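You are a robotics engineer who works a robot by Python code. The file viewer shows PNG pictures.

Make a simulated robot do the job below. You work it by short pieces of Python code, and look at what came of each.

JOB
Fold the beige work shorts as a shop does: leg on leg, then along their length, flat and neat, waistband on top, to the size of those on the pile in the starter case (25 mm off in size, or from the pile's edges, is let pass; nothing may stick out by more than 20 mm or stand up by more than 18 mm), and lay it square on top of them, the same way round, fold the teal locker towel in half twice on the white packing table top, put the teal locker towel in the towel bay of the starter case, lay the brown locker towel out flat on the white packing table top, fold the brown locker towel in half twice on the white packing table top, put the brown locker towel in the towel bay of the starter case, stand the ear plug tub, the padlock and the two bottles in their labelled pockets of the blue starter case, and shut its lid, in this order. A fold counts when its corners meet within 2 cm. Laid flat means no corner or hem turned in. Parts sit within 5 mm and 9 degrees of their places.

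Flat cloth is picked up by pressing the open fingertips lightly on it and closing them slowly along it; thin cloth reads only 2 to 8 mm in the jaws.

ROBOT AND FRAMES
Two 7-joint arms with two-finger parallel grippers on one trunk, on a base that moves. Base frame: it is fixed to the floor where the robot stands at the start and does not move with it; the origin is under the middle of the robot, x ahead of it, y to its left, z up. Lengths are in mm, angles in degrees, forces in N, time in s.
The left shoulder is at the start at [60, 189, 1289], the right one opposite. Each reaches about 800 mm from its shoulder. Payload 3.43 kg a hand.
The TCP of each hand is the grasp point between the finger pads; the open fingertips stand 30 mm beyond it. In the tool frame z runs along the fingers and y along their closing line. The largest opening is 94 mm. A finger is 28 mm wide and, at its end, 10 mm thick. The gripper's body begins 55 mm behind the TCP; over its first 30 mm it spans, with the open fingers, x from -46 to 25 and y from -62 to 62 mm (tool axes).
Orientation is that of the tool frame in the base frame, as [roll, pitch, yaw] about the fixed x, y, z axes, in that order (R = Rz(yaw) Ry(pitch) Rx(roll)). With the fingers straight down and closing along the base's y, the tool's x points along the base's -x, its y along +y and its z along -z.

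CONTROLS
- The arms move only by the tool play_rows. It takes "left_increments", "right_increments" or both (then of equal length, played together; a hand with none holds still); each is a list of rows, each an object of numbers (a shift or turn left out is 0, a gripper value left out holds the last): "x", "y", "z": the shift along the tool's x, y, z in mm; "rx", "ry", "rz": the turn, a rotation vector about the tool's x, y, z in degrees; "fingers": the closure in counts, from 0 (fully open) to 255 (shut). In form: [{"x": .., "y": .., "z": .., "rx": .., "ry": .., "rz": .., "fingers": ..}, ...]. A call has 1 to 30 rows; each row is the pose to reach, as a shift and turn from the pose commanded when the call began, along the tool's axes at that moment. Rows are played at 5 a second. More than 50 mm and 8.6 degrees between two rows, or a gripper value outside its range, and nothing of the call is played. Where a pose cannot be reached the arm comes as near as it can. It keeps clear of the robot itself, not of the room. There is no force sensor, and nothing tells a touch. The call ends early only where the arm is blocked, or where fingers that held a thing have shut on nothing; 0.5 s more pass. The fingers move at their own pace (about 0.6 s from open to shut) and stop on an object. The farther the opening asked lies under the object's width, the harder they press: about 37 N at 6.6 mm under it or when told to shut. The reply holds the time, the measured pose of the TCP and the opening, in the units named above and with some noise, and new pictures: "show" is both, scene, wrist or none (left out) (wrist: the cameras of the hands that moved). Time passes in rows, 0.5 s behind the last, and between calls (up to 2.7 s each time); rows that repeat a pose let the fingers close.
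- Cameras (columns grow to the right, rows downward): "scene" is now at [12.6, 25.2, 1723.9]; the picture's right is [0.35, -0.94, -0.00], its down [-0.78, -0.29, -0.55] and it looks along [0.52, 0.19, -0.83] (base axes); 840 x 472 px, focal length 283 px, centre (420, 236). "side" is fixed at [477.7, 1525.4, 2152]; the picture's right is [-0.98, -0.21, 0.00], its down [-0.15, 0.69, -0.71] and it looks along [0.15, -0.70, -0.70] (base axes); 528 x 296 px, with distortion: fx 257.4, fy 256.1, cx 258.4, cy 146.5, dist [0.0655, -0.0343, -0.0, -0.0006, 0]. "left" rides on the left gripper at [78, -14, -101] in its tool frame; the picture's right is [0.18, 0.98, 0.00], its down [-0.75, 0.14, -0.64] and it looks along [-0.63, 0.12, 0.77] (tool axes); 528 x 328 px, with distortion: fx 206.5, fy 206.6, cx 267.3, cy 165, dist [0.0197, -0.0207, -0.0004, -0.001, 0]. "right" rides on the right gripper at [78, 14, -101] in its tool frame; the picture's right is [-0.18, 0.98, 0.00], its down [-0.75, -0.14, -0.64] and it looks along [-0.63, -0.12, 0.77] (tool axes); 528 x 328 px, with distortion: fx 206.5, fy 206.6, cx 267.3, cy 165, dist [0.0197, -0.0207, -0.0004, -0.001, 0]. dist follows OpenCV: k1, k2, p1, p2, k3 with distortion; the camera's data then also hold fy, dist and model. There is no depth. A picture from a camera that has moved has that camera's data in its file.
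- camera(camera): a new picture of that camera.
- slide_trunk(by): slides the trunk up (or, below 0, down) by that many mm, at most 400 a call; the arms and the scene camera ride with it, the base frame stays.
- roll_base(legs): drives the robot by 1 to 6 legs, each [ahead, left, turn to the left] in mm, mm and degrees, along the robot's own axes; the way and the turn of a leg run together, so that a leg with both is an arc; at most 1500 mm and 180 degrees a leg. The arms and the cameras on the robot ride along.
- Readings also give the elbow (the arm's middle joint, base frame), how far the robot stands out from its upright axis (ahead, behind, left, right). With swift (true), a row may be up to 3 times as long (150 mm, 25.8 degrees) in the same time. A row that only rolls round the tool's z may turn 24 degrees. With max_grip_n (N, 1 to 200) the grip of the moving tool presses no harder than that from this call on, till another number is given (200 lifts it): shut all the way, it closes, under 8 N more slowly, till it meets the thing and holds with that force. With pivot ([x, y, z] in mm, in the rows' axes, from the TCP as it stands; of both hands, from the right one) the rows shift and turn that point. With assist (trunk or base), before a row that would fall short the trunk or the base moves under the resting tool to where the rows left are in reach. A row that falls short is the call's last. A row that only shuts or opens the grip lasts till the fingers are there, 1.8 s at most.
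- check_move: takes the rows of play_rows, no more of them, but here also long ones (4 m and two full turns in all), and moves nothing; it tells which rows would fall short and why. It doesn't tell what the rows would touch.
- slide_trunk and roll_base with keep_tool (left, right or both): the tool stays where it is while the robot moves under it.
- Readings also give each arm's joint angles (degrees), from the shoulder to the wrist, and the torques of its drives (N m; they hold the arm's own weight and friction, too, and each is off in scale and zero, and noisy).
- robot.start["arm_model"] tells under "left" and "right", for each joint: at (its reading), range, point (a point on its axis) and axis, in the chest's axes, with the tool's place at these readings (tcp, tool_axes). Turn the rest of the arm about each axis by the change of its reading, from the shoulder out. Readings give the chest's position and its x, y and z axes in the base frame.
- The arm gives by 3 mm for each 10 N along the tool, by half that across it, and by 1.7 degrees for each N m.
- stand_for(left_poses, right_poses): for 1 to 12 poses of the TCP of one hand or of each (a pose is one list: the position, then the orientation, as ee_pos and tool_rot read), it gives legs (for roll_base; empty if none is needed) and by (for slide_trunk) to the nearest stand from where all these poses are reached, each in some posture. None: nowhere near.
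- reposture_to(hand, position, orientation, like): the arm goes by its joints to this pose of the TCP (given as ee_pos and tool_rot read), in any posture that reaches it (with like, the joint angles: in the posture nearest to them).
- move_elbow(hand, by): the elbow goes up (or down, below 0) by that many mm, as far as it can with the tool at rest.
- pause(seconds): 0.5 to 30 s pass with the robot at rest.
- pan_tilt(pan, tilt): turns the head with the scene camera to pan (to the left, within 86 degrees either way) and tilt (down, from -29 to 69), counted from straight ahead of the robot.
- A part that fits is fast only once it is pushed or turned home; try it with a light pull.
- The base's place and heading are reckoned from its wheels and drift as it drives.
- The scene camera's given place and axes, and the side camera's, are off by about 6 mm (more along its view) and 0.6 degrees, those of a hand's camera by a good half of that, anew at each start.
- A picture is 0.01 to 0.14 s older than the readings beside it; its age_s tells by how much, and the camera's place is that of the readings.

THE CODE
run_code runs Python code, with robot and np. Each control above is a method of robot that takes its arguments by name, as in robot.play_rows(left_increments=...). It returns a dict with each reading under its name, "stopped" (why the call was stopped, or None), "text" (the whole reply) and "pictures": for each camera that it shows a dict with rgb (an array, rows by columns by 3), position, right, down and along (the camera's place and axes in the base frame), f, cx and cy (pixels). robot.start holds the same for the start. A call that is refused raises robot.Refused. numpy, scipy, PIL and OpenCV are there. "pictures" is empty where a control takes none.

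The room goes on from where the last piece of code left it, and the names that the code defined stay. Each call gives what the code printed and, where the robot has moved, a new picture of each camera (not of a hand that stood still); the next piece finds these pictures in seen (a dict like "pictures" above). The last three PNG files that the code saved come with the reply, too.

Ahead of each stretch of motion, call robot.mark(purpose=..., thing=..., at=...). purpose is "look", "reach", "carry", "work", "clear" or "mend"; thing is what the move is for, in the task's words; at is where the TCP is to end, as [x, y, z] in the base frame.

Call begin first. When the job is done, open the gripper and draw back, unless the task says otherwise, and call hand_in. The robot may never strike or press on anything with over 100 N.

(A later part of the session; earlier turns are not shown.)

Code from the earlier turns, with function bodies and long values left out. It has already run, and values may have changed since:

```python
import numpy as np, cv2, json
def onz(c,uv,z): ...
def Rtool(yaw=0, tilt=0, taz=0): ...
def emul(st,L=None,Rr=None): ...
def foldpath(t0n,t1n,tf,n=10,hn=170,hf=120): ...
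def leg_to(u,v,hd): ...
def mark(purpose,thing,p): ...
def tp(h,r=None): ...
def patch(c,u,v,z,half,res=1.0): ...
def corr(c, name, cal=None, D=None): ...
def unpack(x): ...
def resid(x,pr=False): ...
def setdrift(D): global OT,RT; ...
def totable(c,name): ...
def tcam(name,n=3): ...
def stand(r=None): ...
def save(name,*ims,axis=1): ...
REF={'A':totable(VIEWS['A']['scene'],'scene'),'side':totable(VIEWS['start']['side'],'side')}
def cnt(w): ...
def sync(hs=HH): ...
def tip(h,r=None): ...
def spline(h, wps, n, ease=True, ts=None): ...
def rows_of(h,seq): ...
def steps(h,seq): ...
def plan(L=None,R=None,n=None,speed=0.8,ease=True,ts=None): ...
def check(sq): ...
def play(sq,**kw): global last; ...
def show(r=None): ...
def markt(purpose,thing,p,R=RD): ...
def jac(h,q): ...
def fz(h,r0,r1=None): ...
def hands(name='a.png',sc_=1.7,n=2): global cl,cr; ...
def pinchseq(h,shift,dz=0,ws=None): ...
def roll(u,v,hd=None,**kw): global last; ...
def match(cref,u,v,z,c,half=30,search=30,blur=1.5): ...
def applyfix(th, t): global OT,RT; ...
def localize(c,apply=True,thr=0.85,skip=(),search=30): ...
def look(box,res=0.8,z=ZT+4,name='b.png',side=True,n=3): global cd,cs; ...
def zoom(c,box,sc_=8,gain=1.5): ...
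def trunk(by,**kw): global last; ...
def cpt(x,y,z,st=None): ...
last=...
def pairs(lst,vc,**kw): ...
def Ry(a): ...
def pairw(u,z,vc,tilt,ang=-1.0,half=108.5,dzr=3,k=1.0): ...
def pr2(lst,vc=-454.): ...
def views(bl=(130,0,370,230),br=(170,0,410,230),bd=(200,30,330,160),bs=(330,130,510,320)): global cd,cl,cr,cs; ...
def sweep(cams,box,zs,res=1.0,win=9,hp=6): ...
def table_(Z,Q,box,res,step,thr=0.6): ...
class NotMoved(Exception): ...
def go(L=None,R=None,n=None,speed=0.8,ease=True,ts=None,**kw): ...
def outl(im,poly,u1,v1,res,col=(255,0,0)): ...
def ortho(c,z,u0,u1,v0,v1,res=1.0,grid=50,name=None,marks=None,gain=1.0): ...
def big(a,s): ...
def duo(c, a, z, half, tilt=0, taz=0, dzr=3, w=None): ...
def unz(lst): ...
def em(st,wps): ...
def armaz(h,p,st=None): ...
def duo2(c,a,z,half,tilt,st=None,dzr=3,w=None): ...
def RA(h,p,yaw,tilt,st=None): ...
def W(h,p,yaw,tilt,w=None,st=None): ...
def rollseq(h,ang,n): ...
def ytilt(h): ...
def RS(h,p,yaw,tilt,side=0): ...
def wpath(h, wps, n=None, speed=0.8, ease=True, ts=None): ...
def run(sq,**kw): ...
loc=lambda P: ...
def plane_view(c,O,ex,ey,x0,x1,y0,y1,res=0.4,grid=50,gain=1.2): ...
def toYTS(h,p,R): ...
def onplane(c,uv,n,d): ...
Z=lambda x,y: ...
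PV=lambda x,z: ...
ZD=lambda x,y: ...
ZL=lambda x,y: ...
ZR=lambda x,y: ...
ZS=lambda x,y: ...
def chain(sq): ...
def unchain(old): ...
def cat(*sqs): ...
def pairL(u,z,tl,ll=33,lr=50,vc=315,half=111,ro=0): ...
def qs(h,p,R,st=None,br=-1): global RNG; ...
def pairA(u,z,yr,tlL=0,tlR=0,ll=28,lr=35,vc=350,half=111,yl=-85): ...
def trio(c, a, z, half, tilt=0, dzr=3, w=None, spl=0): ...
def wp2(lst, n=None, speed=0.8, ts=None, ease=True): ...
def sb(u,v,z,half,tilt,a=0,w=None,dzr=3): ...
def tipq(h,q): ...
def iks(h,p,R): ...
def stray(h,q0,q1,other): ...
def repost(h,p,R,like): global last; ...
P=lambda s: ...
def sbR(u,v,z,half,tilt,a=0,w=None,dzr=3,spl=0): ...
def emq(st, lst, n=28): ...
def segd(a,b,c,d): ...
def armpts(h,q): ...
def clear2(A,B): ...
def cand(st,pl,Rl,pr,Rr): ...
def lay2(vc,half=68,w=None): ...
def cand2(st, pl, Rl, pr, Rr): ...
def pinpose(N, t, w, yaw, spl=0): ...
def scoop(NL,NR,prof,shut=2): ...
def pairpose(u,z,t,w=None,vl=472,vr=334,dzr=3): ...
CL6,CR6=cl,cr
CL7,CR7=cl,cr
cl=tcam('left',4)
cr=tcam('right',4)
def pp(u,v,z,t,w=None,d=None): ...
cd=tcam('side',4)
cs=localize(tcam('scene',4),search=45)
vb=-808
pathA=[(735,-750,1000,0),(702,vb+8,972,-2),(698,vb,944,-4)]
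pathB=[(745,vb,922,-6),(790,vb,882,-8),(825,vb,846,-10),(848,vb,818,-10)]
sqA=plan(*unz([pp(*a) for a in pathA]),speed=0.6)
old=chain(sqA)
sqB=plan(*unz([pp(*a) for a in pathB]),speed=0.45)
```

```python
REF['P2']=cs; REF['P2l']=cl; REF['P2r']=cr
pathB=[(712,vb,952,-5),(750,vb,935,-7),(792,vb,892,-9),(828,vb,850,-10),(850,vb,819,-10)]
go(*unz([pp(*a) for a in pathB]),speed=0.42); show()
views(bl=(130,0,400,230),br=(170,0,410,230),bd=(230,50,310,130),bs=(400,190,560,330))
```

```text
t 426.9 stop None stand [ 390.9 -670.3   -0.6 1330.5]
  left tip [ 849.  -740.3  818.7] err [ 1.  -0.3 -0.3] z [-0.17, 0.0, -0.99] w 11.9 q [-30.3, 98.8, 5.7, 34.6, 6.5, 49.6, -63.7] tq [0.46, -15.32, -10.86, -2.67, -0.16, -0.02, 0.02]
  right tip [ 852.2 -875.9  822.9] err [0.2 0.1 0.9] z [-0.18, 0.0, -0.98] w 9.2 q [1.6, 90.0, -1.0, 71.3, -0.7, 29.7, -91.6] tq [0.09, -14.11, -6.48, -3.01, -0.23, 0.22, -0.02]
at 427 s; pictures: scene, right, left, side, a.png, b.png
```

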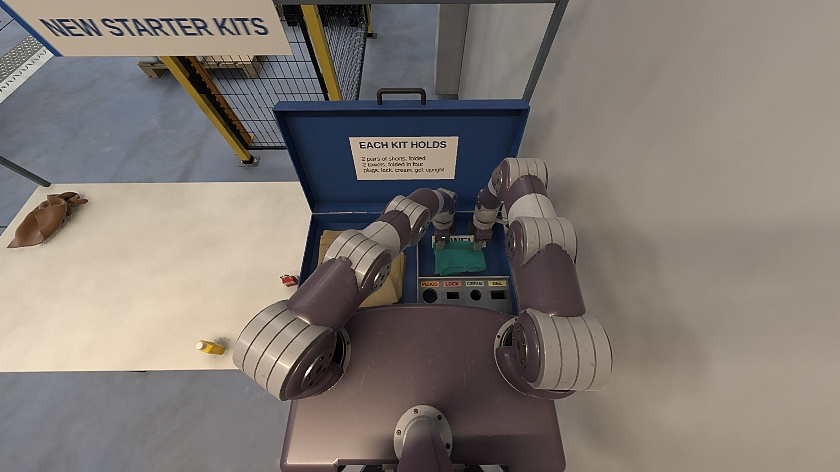

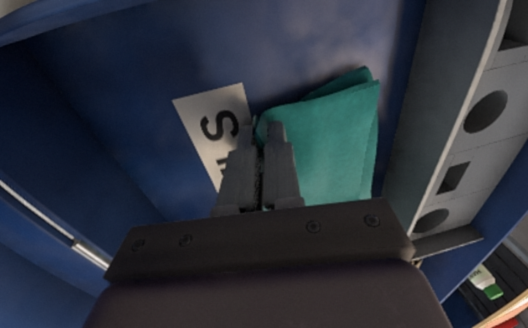

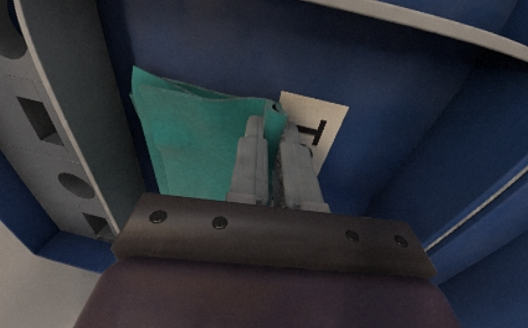

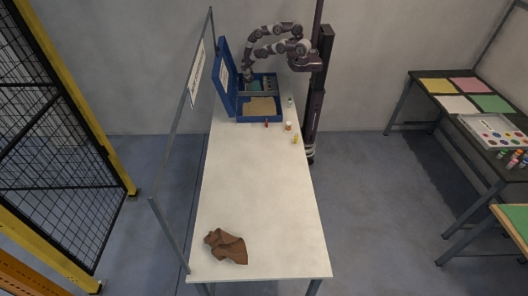

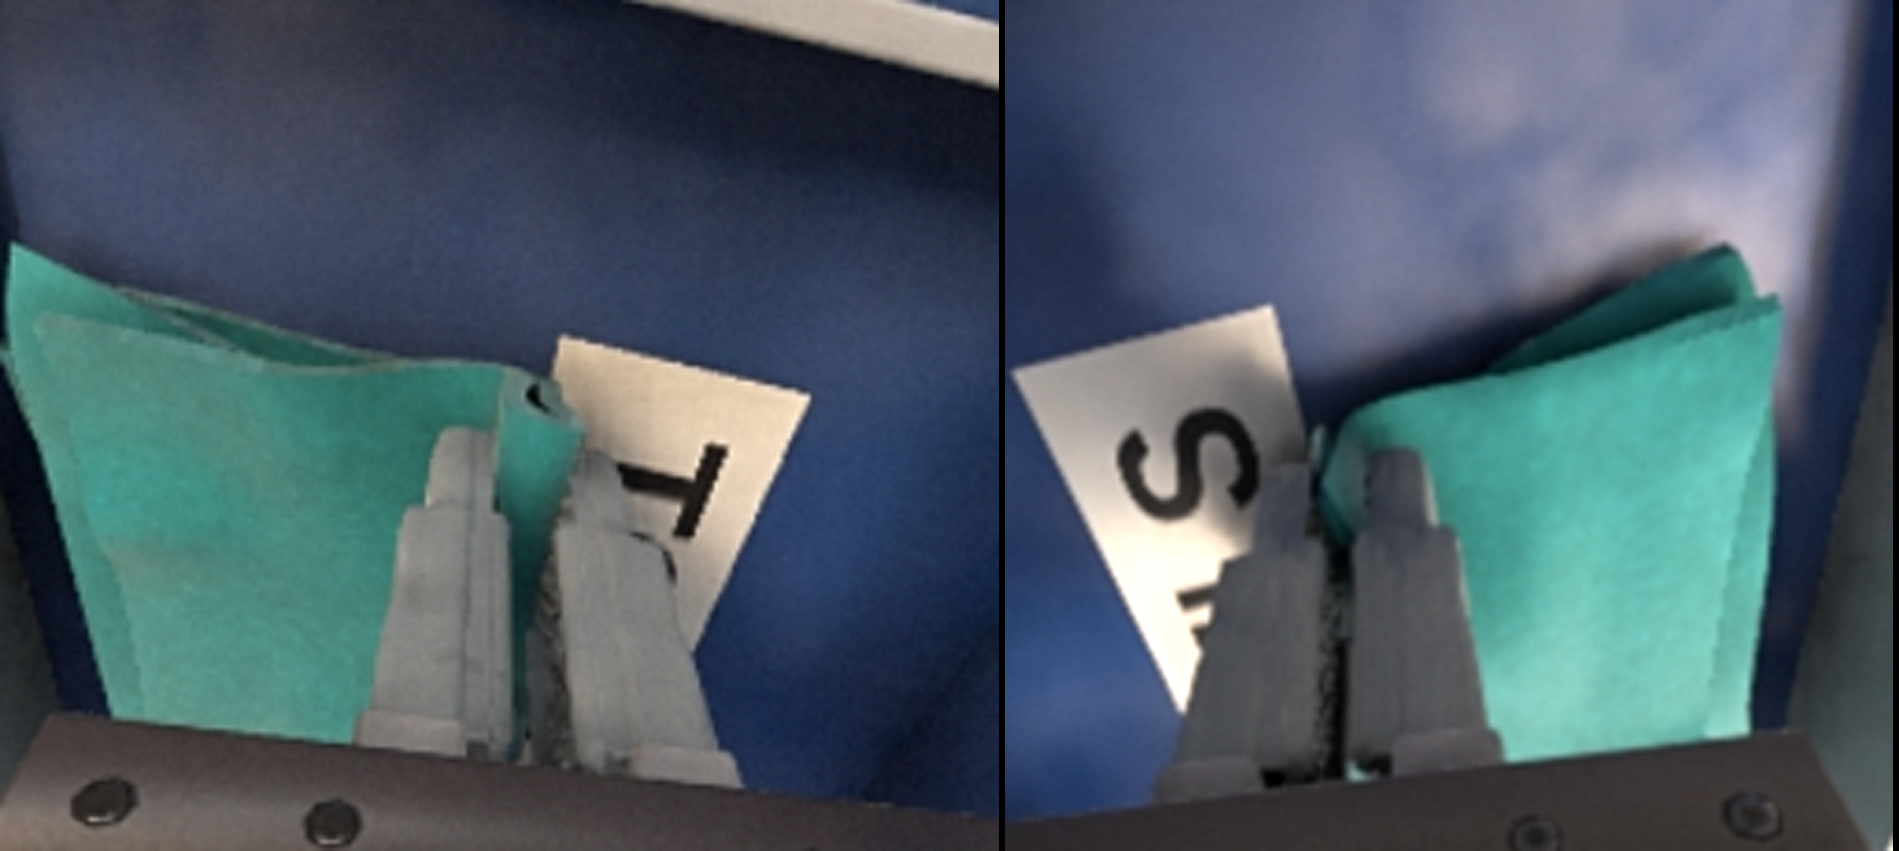

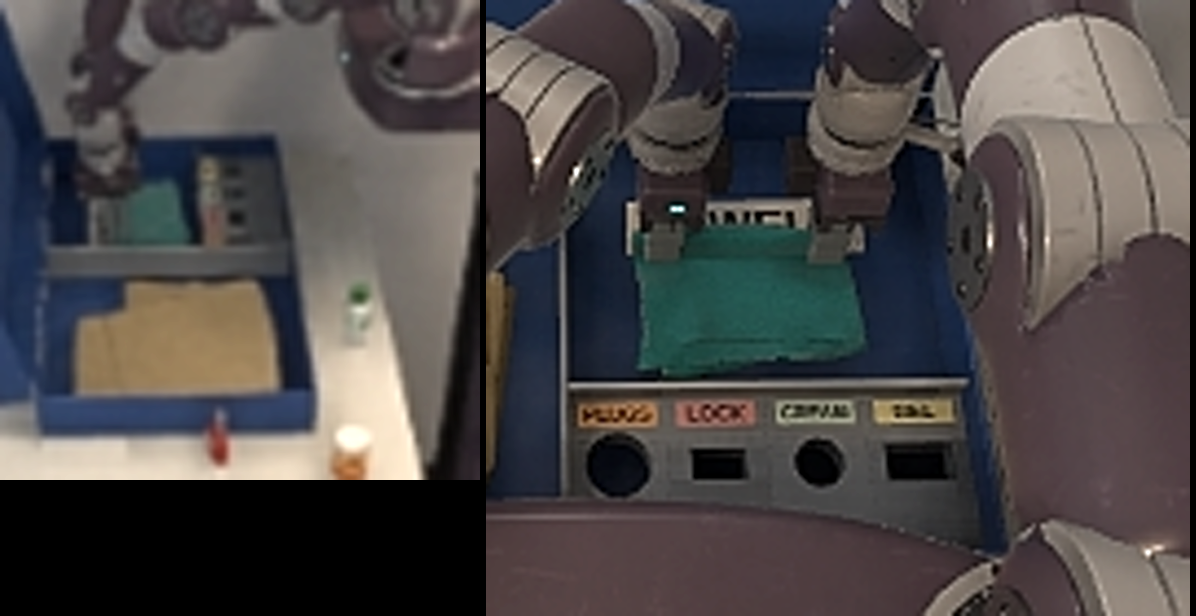

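```python
cl=tcam('left',4);cr=tcam('right',4);cs=tcam('scene',8)
save('c.png',ortho(cl,807,715,890,-790,-690,0.2,10,gain=1.6),ortho(cr,807,715,890,-930,-830,0.2,10,gain=1.6)); print(cl['position'],cr['position'],cs['position'])
save('b.png',ortho(cs,812,715,890,-930,-690,0.2,10,gain=1.6))
save('a.png',zoom(cl,(110,50,250,150),8,1.8))
```

```text
[ 856.7 -664.   952.1] [ 859.7 -953.1  953.5] [ 407.3 -667.7 1750.4]
at 427 s; pictures: c.png, b.png, a.png
```

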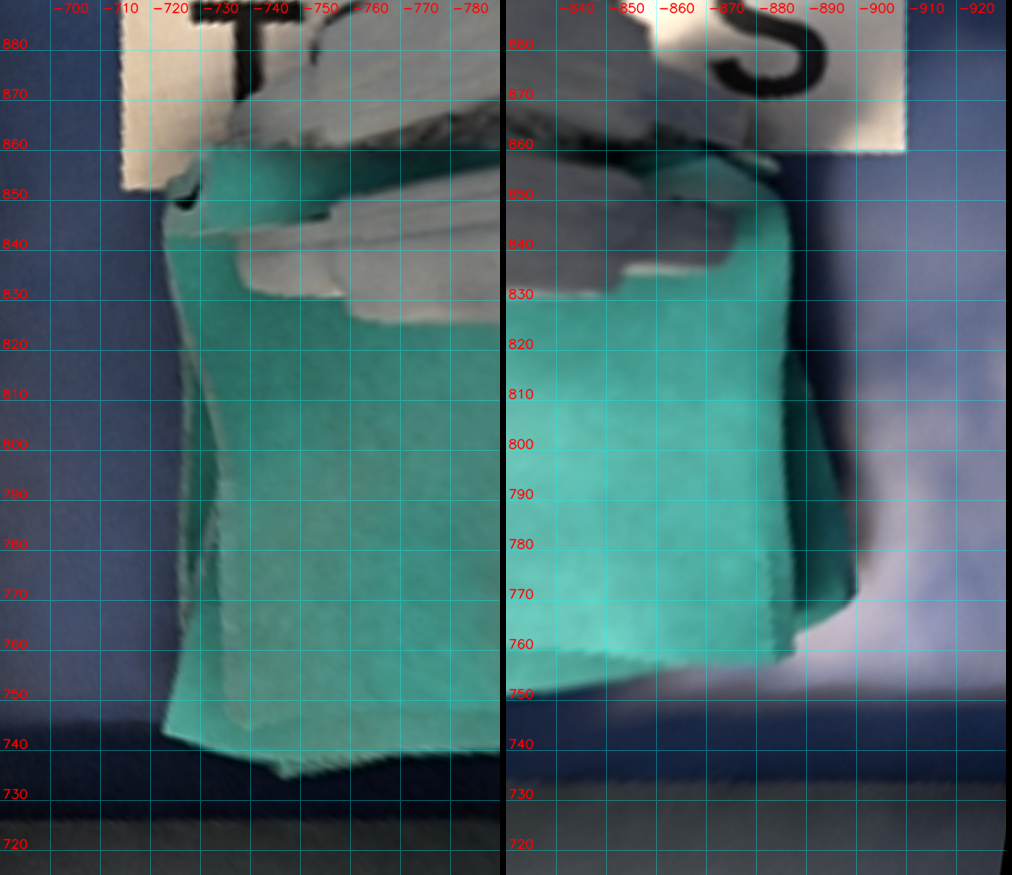

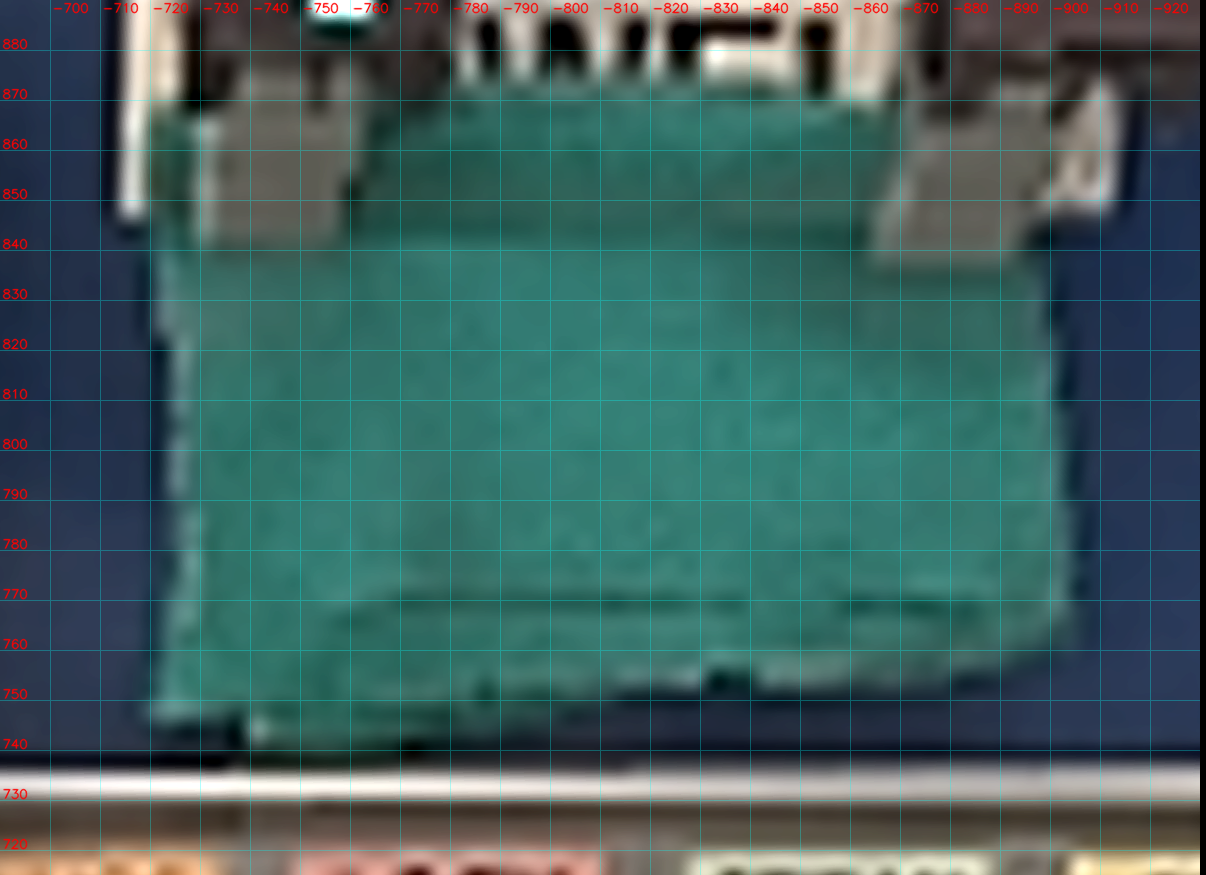

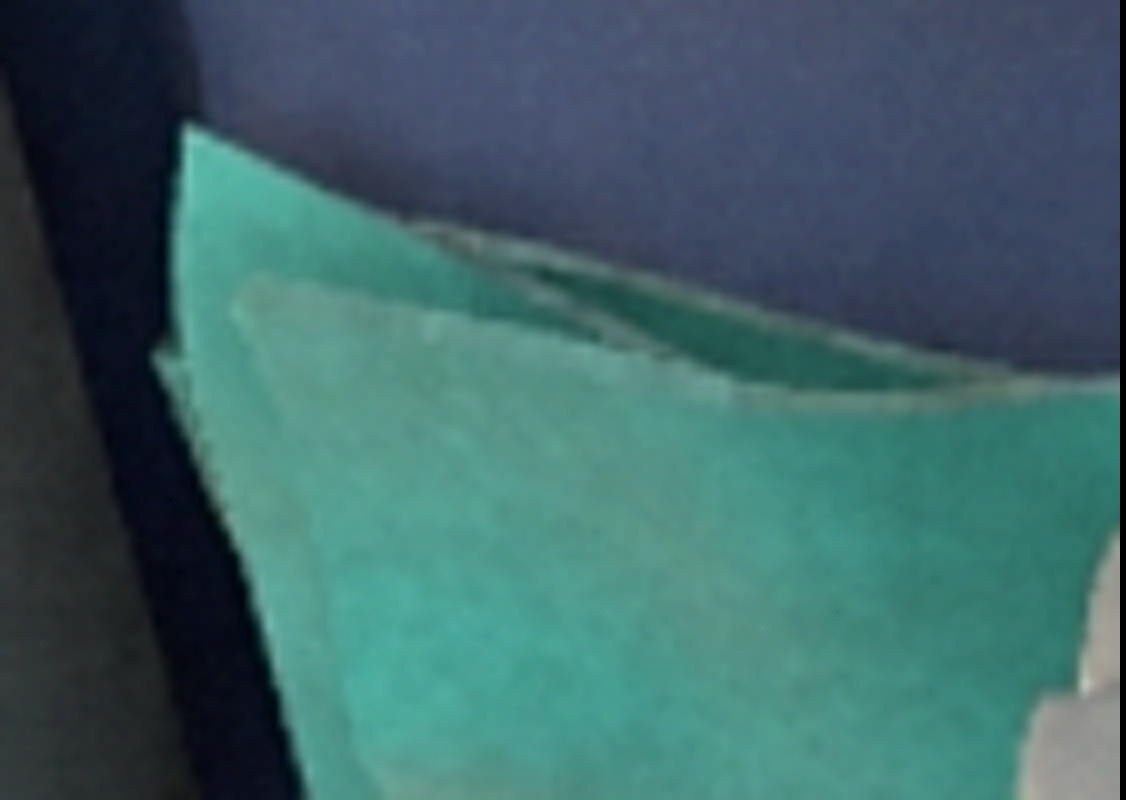

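```python
save('a.png',zoom(REF['P1l'],(215,50,315,150),8,2.2),zoom(REF['P2l'],(215,50,315,150),8,2.2))
save('b.png',zoom(REF['P1'],(385,230,465,280),11,1.8),zoom(REF['P2'],(430,255,510,305),11,1.8))
save('c.png',zoom(CL7,(150,35,260,110),8,2.2),zoom(CL6,(160,35,270,110),8,2.2))
```

```text
at 427 s; pictures: a.png, b.png, c.png
```

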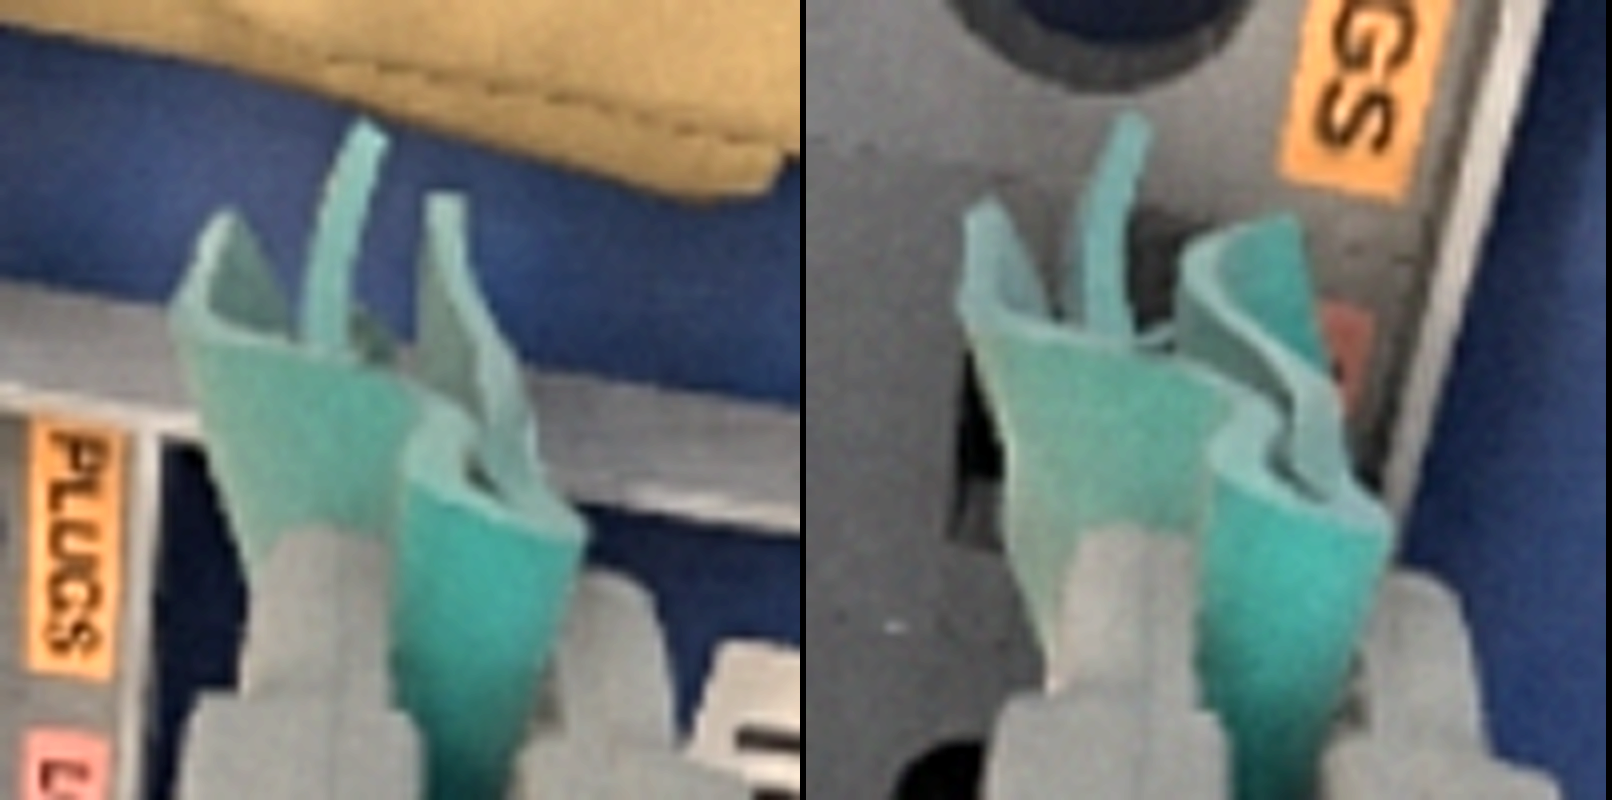

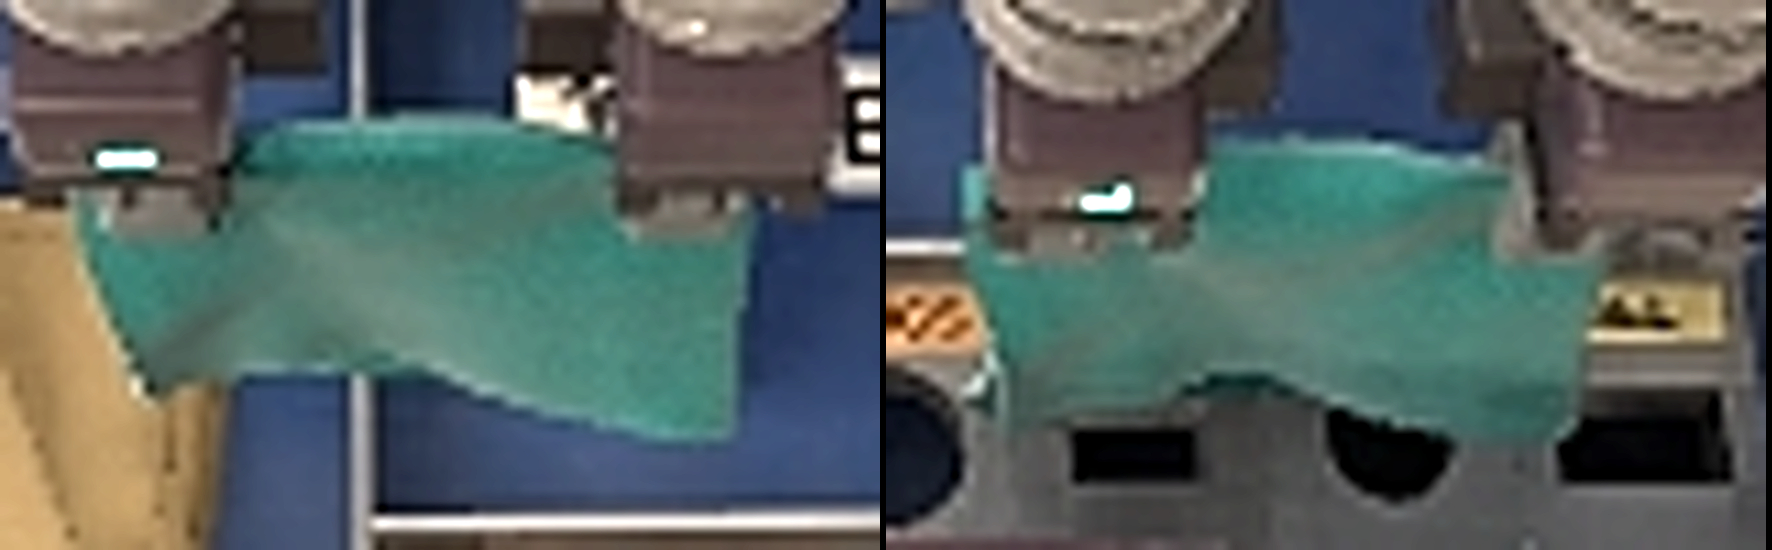

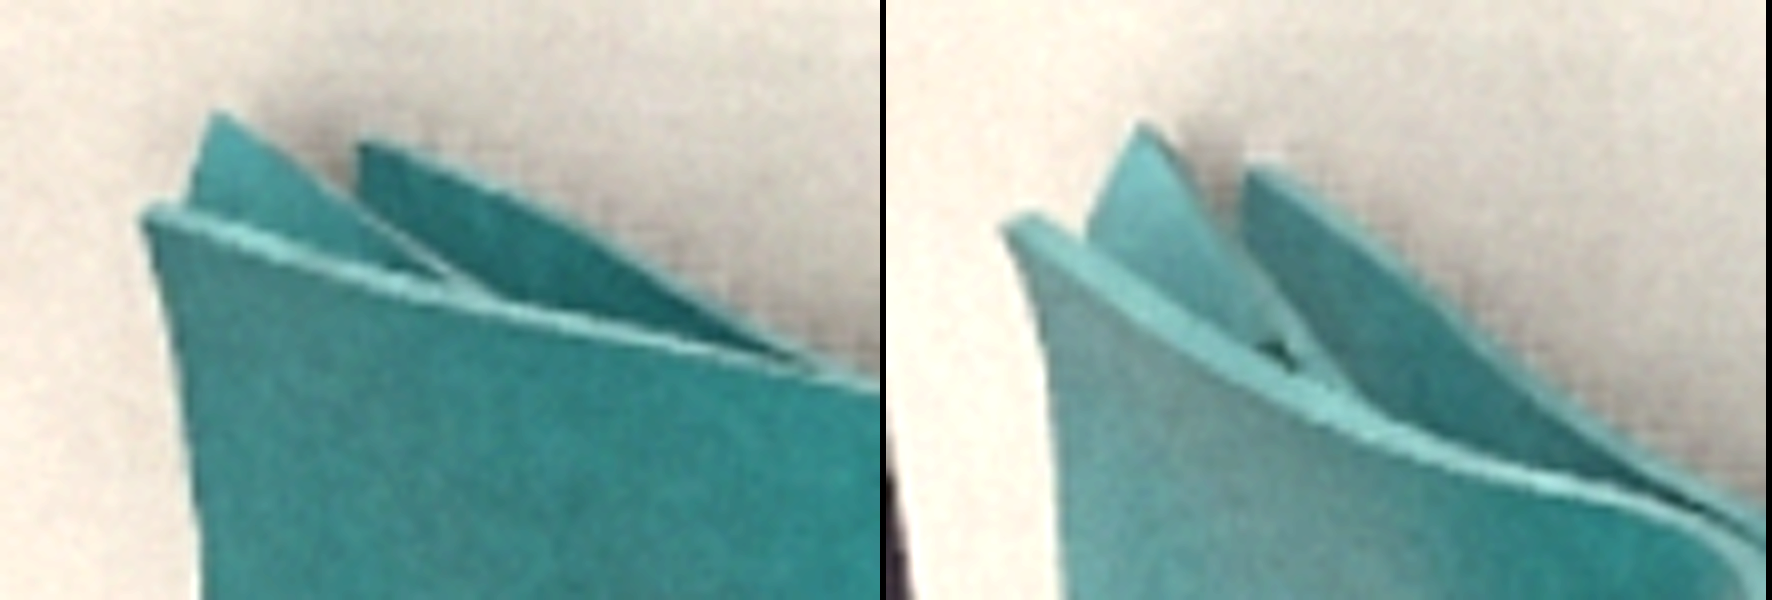

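```python
markt('mend','teal locker towel',(612,468,815),Rtool(-90))
go(*unz([pp(848,vb,850,-9),pp(822,vb,925,-6),pp(775,-760,1000,-1),pp(760,-675,1012,0)]),speed=0.7)
show()
roll(235,400,0)
cs=localize(tcam('scene',4),search=45,skip=('shNL',)); sync(); show()
views(bl=(190,20,340,170),br=(190,20,340,170),bd=(240,120,350,230))
```

```text
t 430.2 stop None stand [ 390.9 -670.3   -0.6 1330.3]
  left tip [ 758.6 -607.1 1011.8] err [ 0.6 -0.1 -0.2] z [-0.0, 0.0, -1.0] w 11.9 q [-22.1, 29.1, 36.1, 102.3, 0.0, 12.6, -67.3] tq [0.48, -10.18, -9.21, -1.0, -0.12, 0.25, 0.05]
  right tip [ 761.3 -742.4 1015.4] err [-0.7  0.6  0.4] z [-0.01, 0.0, -1.0] w 8.8 q [-21.0, 43.6, 9.3, 118.4, 1.3, 9.1, -70.8] tq [-0.27, -12.2, -4.99, -2.01, -0.27, 0.09, 0.02]
fix deg 0.05 [ -3.1 -20.3] [('towL 0.89', [0.0, -1.0]), ('towR 0.98', [-0.0, 1.0])]
t 435.9 stop None stand [ 231.9  378.8   -0.  1330.2]
  left tip [ 599.9  445.6 1012. ] err [0. 0. 0.] z [-0.0, 0.0, -1.0] w 11.9 q [-22.1, 29.1, 36.1, 102.2, -0.2, 12.7, -67.2] tq [-0.09, -10.89, -9.67, -0.87, -0.1, 0.09, 0.07]
  right tip [ 604.6  310.8 1015.3] err [0. 0. 0.] z [-0.01, 0.0, -1.0] w 8.8 q [-21.0, 43.8, 9.2, 118.2, 1.2, 9.3, -70.6] tq [-0.39, -11.91, -5.81, -1.74, -0.21, 0.12, 0.04]
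at 437 s; pictures: scene, right, left, side, a.png, b.png
```

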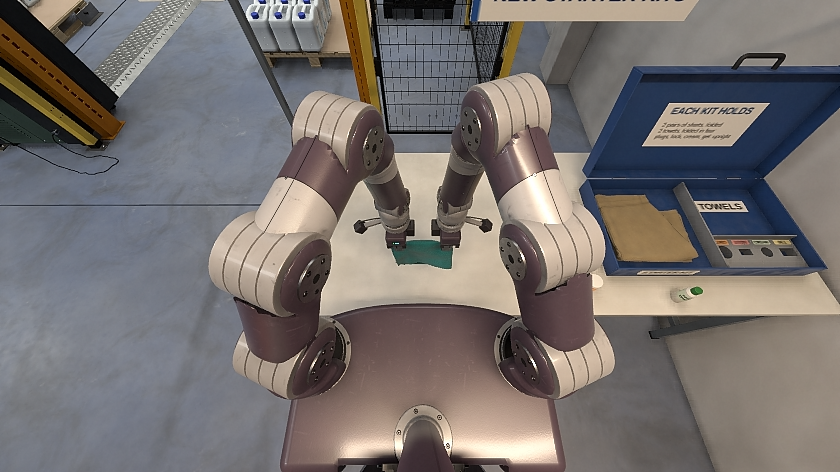

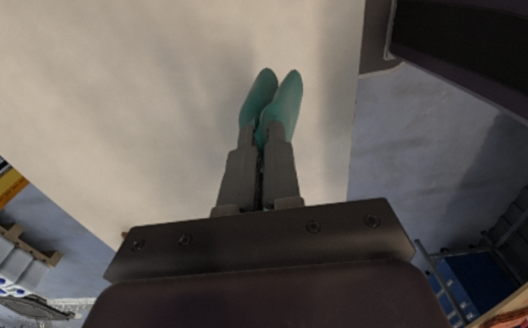

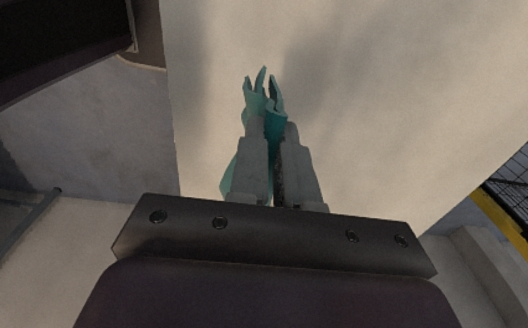

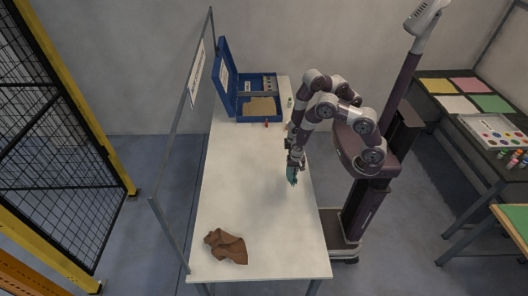

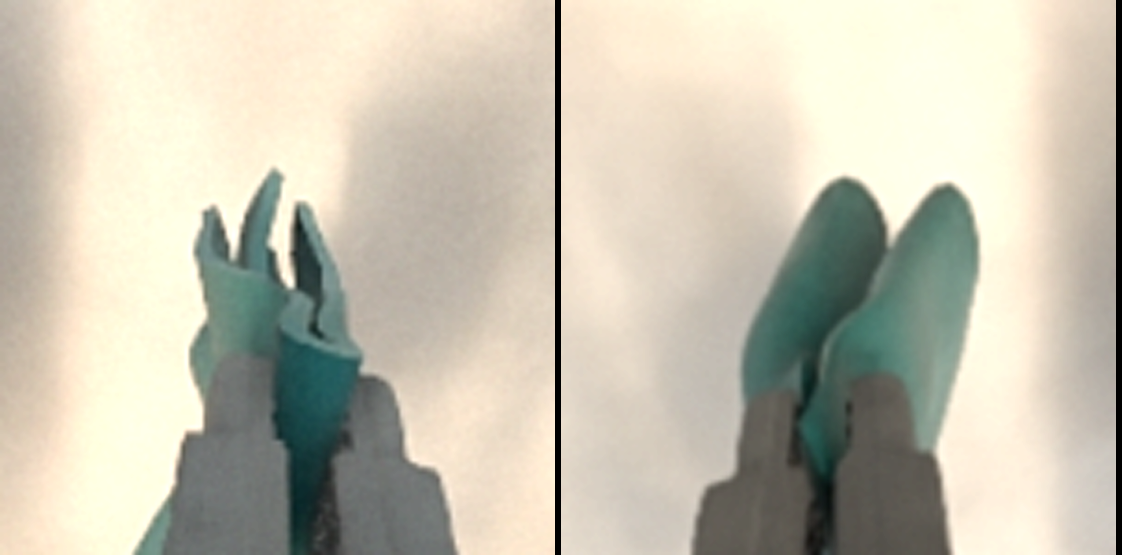

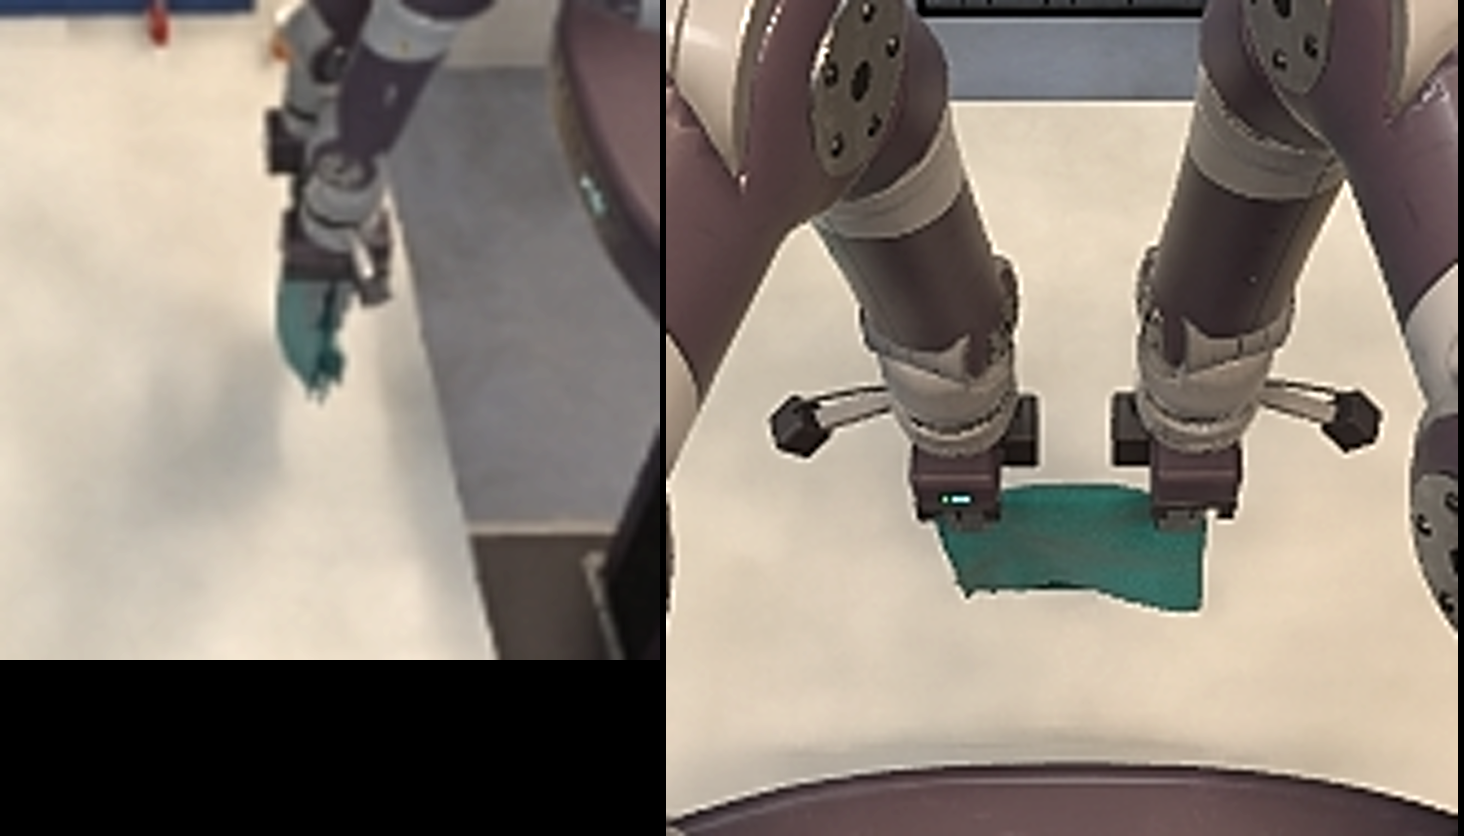

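```python
vc=380
def pq(u,zl,zr,t,w=None,v=None):
    a,b=pp(u,vc if v is None else v,zl,t,w); b[0][2]=zr+3; return a,b
go(*unz([pq(690,965,962,-2),pq(712,930,922,0),pq(670,915,904,3),pq(612,902,890,3)]),speed=0.55,ts=[0.27,0.42,0.68,1])
show()
views(bl=(190,20,340,170),br=(190,20,340,170),bd=(240,140,340,220))
```

```text
t 439.9 stop None stand [ 232.   378.7   -0.  1330.2]
  left tip [610.9 447.3 901.5] err [ 0.9 -0.7 -0.5] z [0.05, -0.0, -1.0] w 11.9 q [-21.8, 42.5, 51.2, 80.2, -18.9, 3.2, -49.3] tq [0.81, -11.43, -8.49, 0.16, 0.09, 0.22, -0.01]
  right tip [613.9 312.2 893. ] err [-0.1  0.2  0. ] z [0.05, 0.0, -1.0] w 8.8 q [-21.2, 48.6, 43.3, 84.1, -26.0, 1.7, -42.8] tq [-0.06, -11.12, -5.51, -1.28, -0.11, 0.38, 0.04]
at 440 s; pictures: scene, right, left, side, a.png, b.png
```

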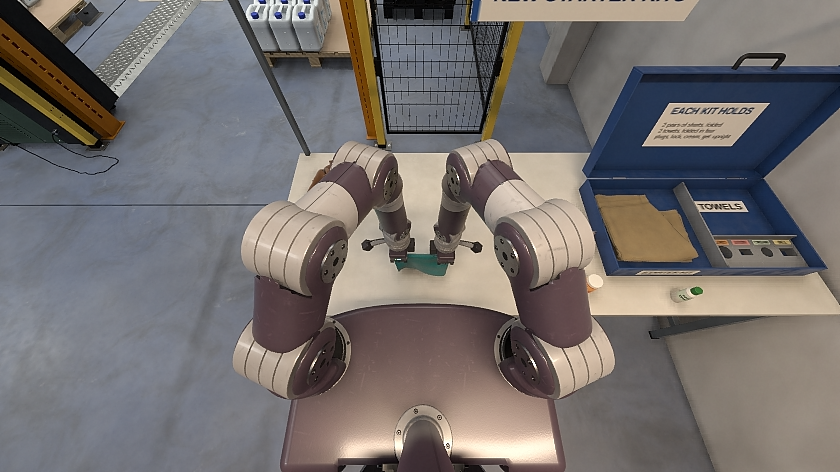

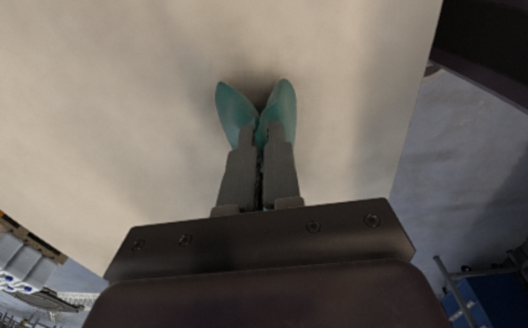

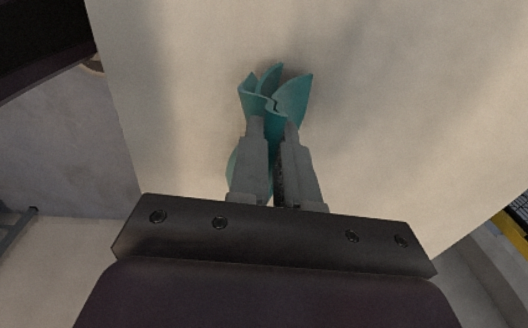

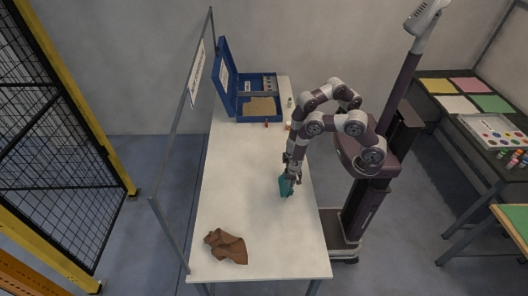

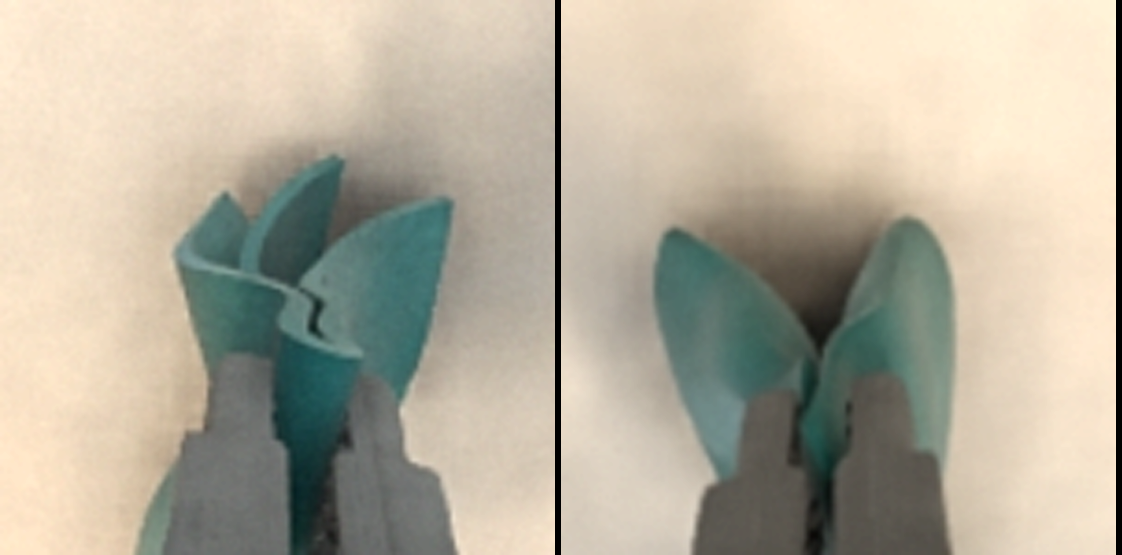

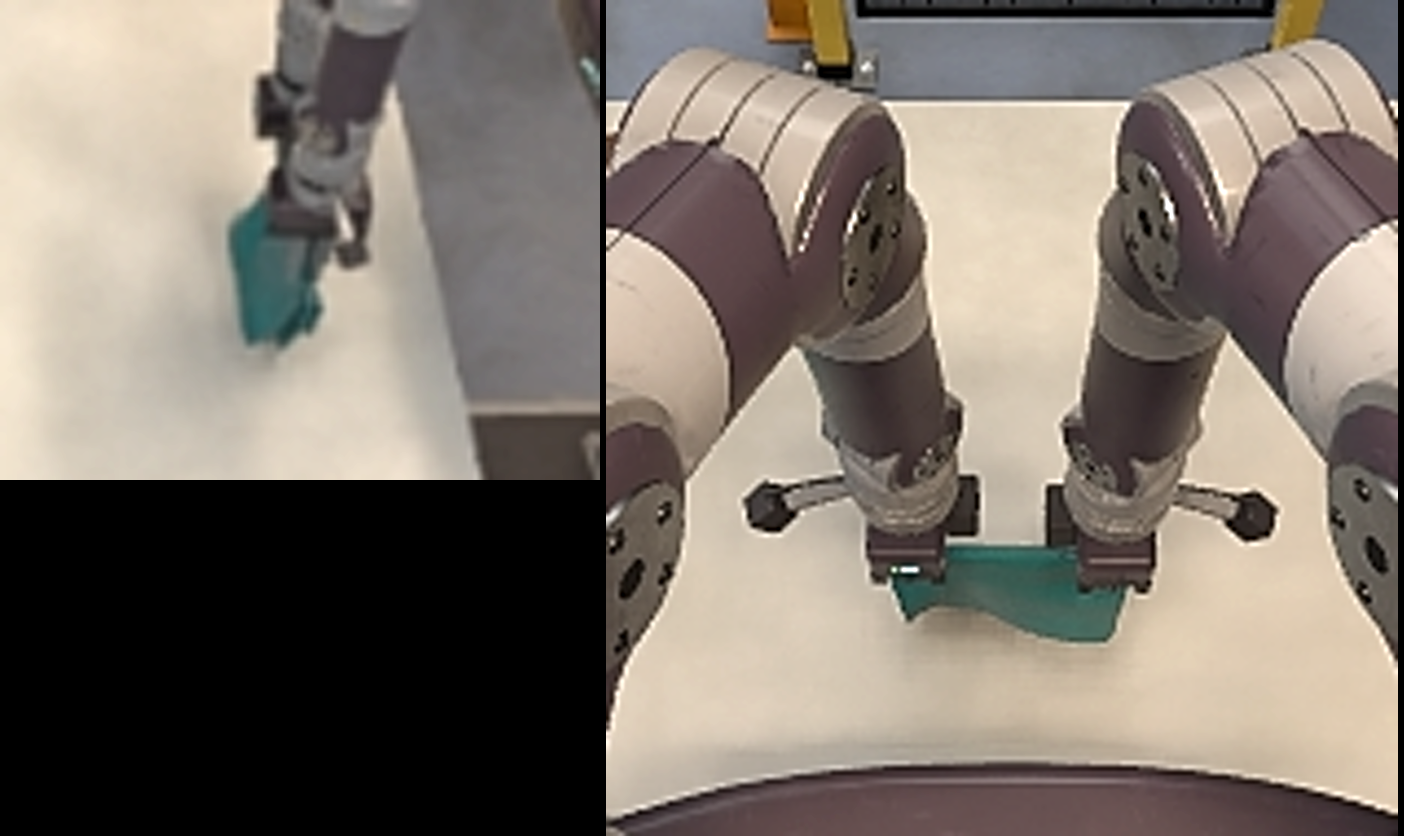

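```python
go(*unz([pq(640,902,889,-13)]),n=6)
show()
views(bl=(170,20,340,170),br=(190,20,360,170),bd=(240,140,340,220))
```

```text
t 442.8 stop None stand [ 232.   378.7   -0.  1327.9]
  left tip [638.5 447.7 901.5] err [ 0.5 -0.3 -0.5] z [-0.22, 0.0, -0.98] w 11.9 q [-17.3, 57.3, 33.7, 69.9, 6.7, 31.4, -78.8] tq [1.02, -14.6, -9.46, -0.79, -0.27, 0.38, 0.01]
  right tip [642.8 312.6 892.2] err [0.8 0.6 0.2] z [-0.22, 0.01, -0.98] w 8.8 q [-16.8, 68.9, 12.7, 83.0, 8.3, 27.7, -81.0] tq [-0.03, -13.47, -5.95, -2.16, -0.36, 0.75, 0.04]
at 443 s; pictures: scene, right, left, side, a.png, b.png
```

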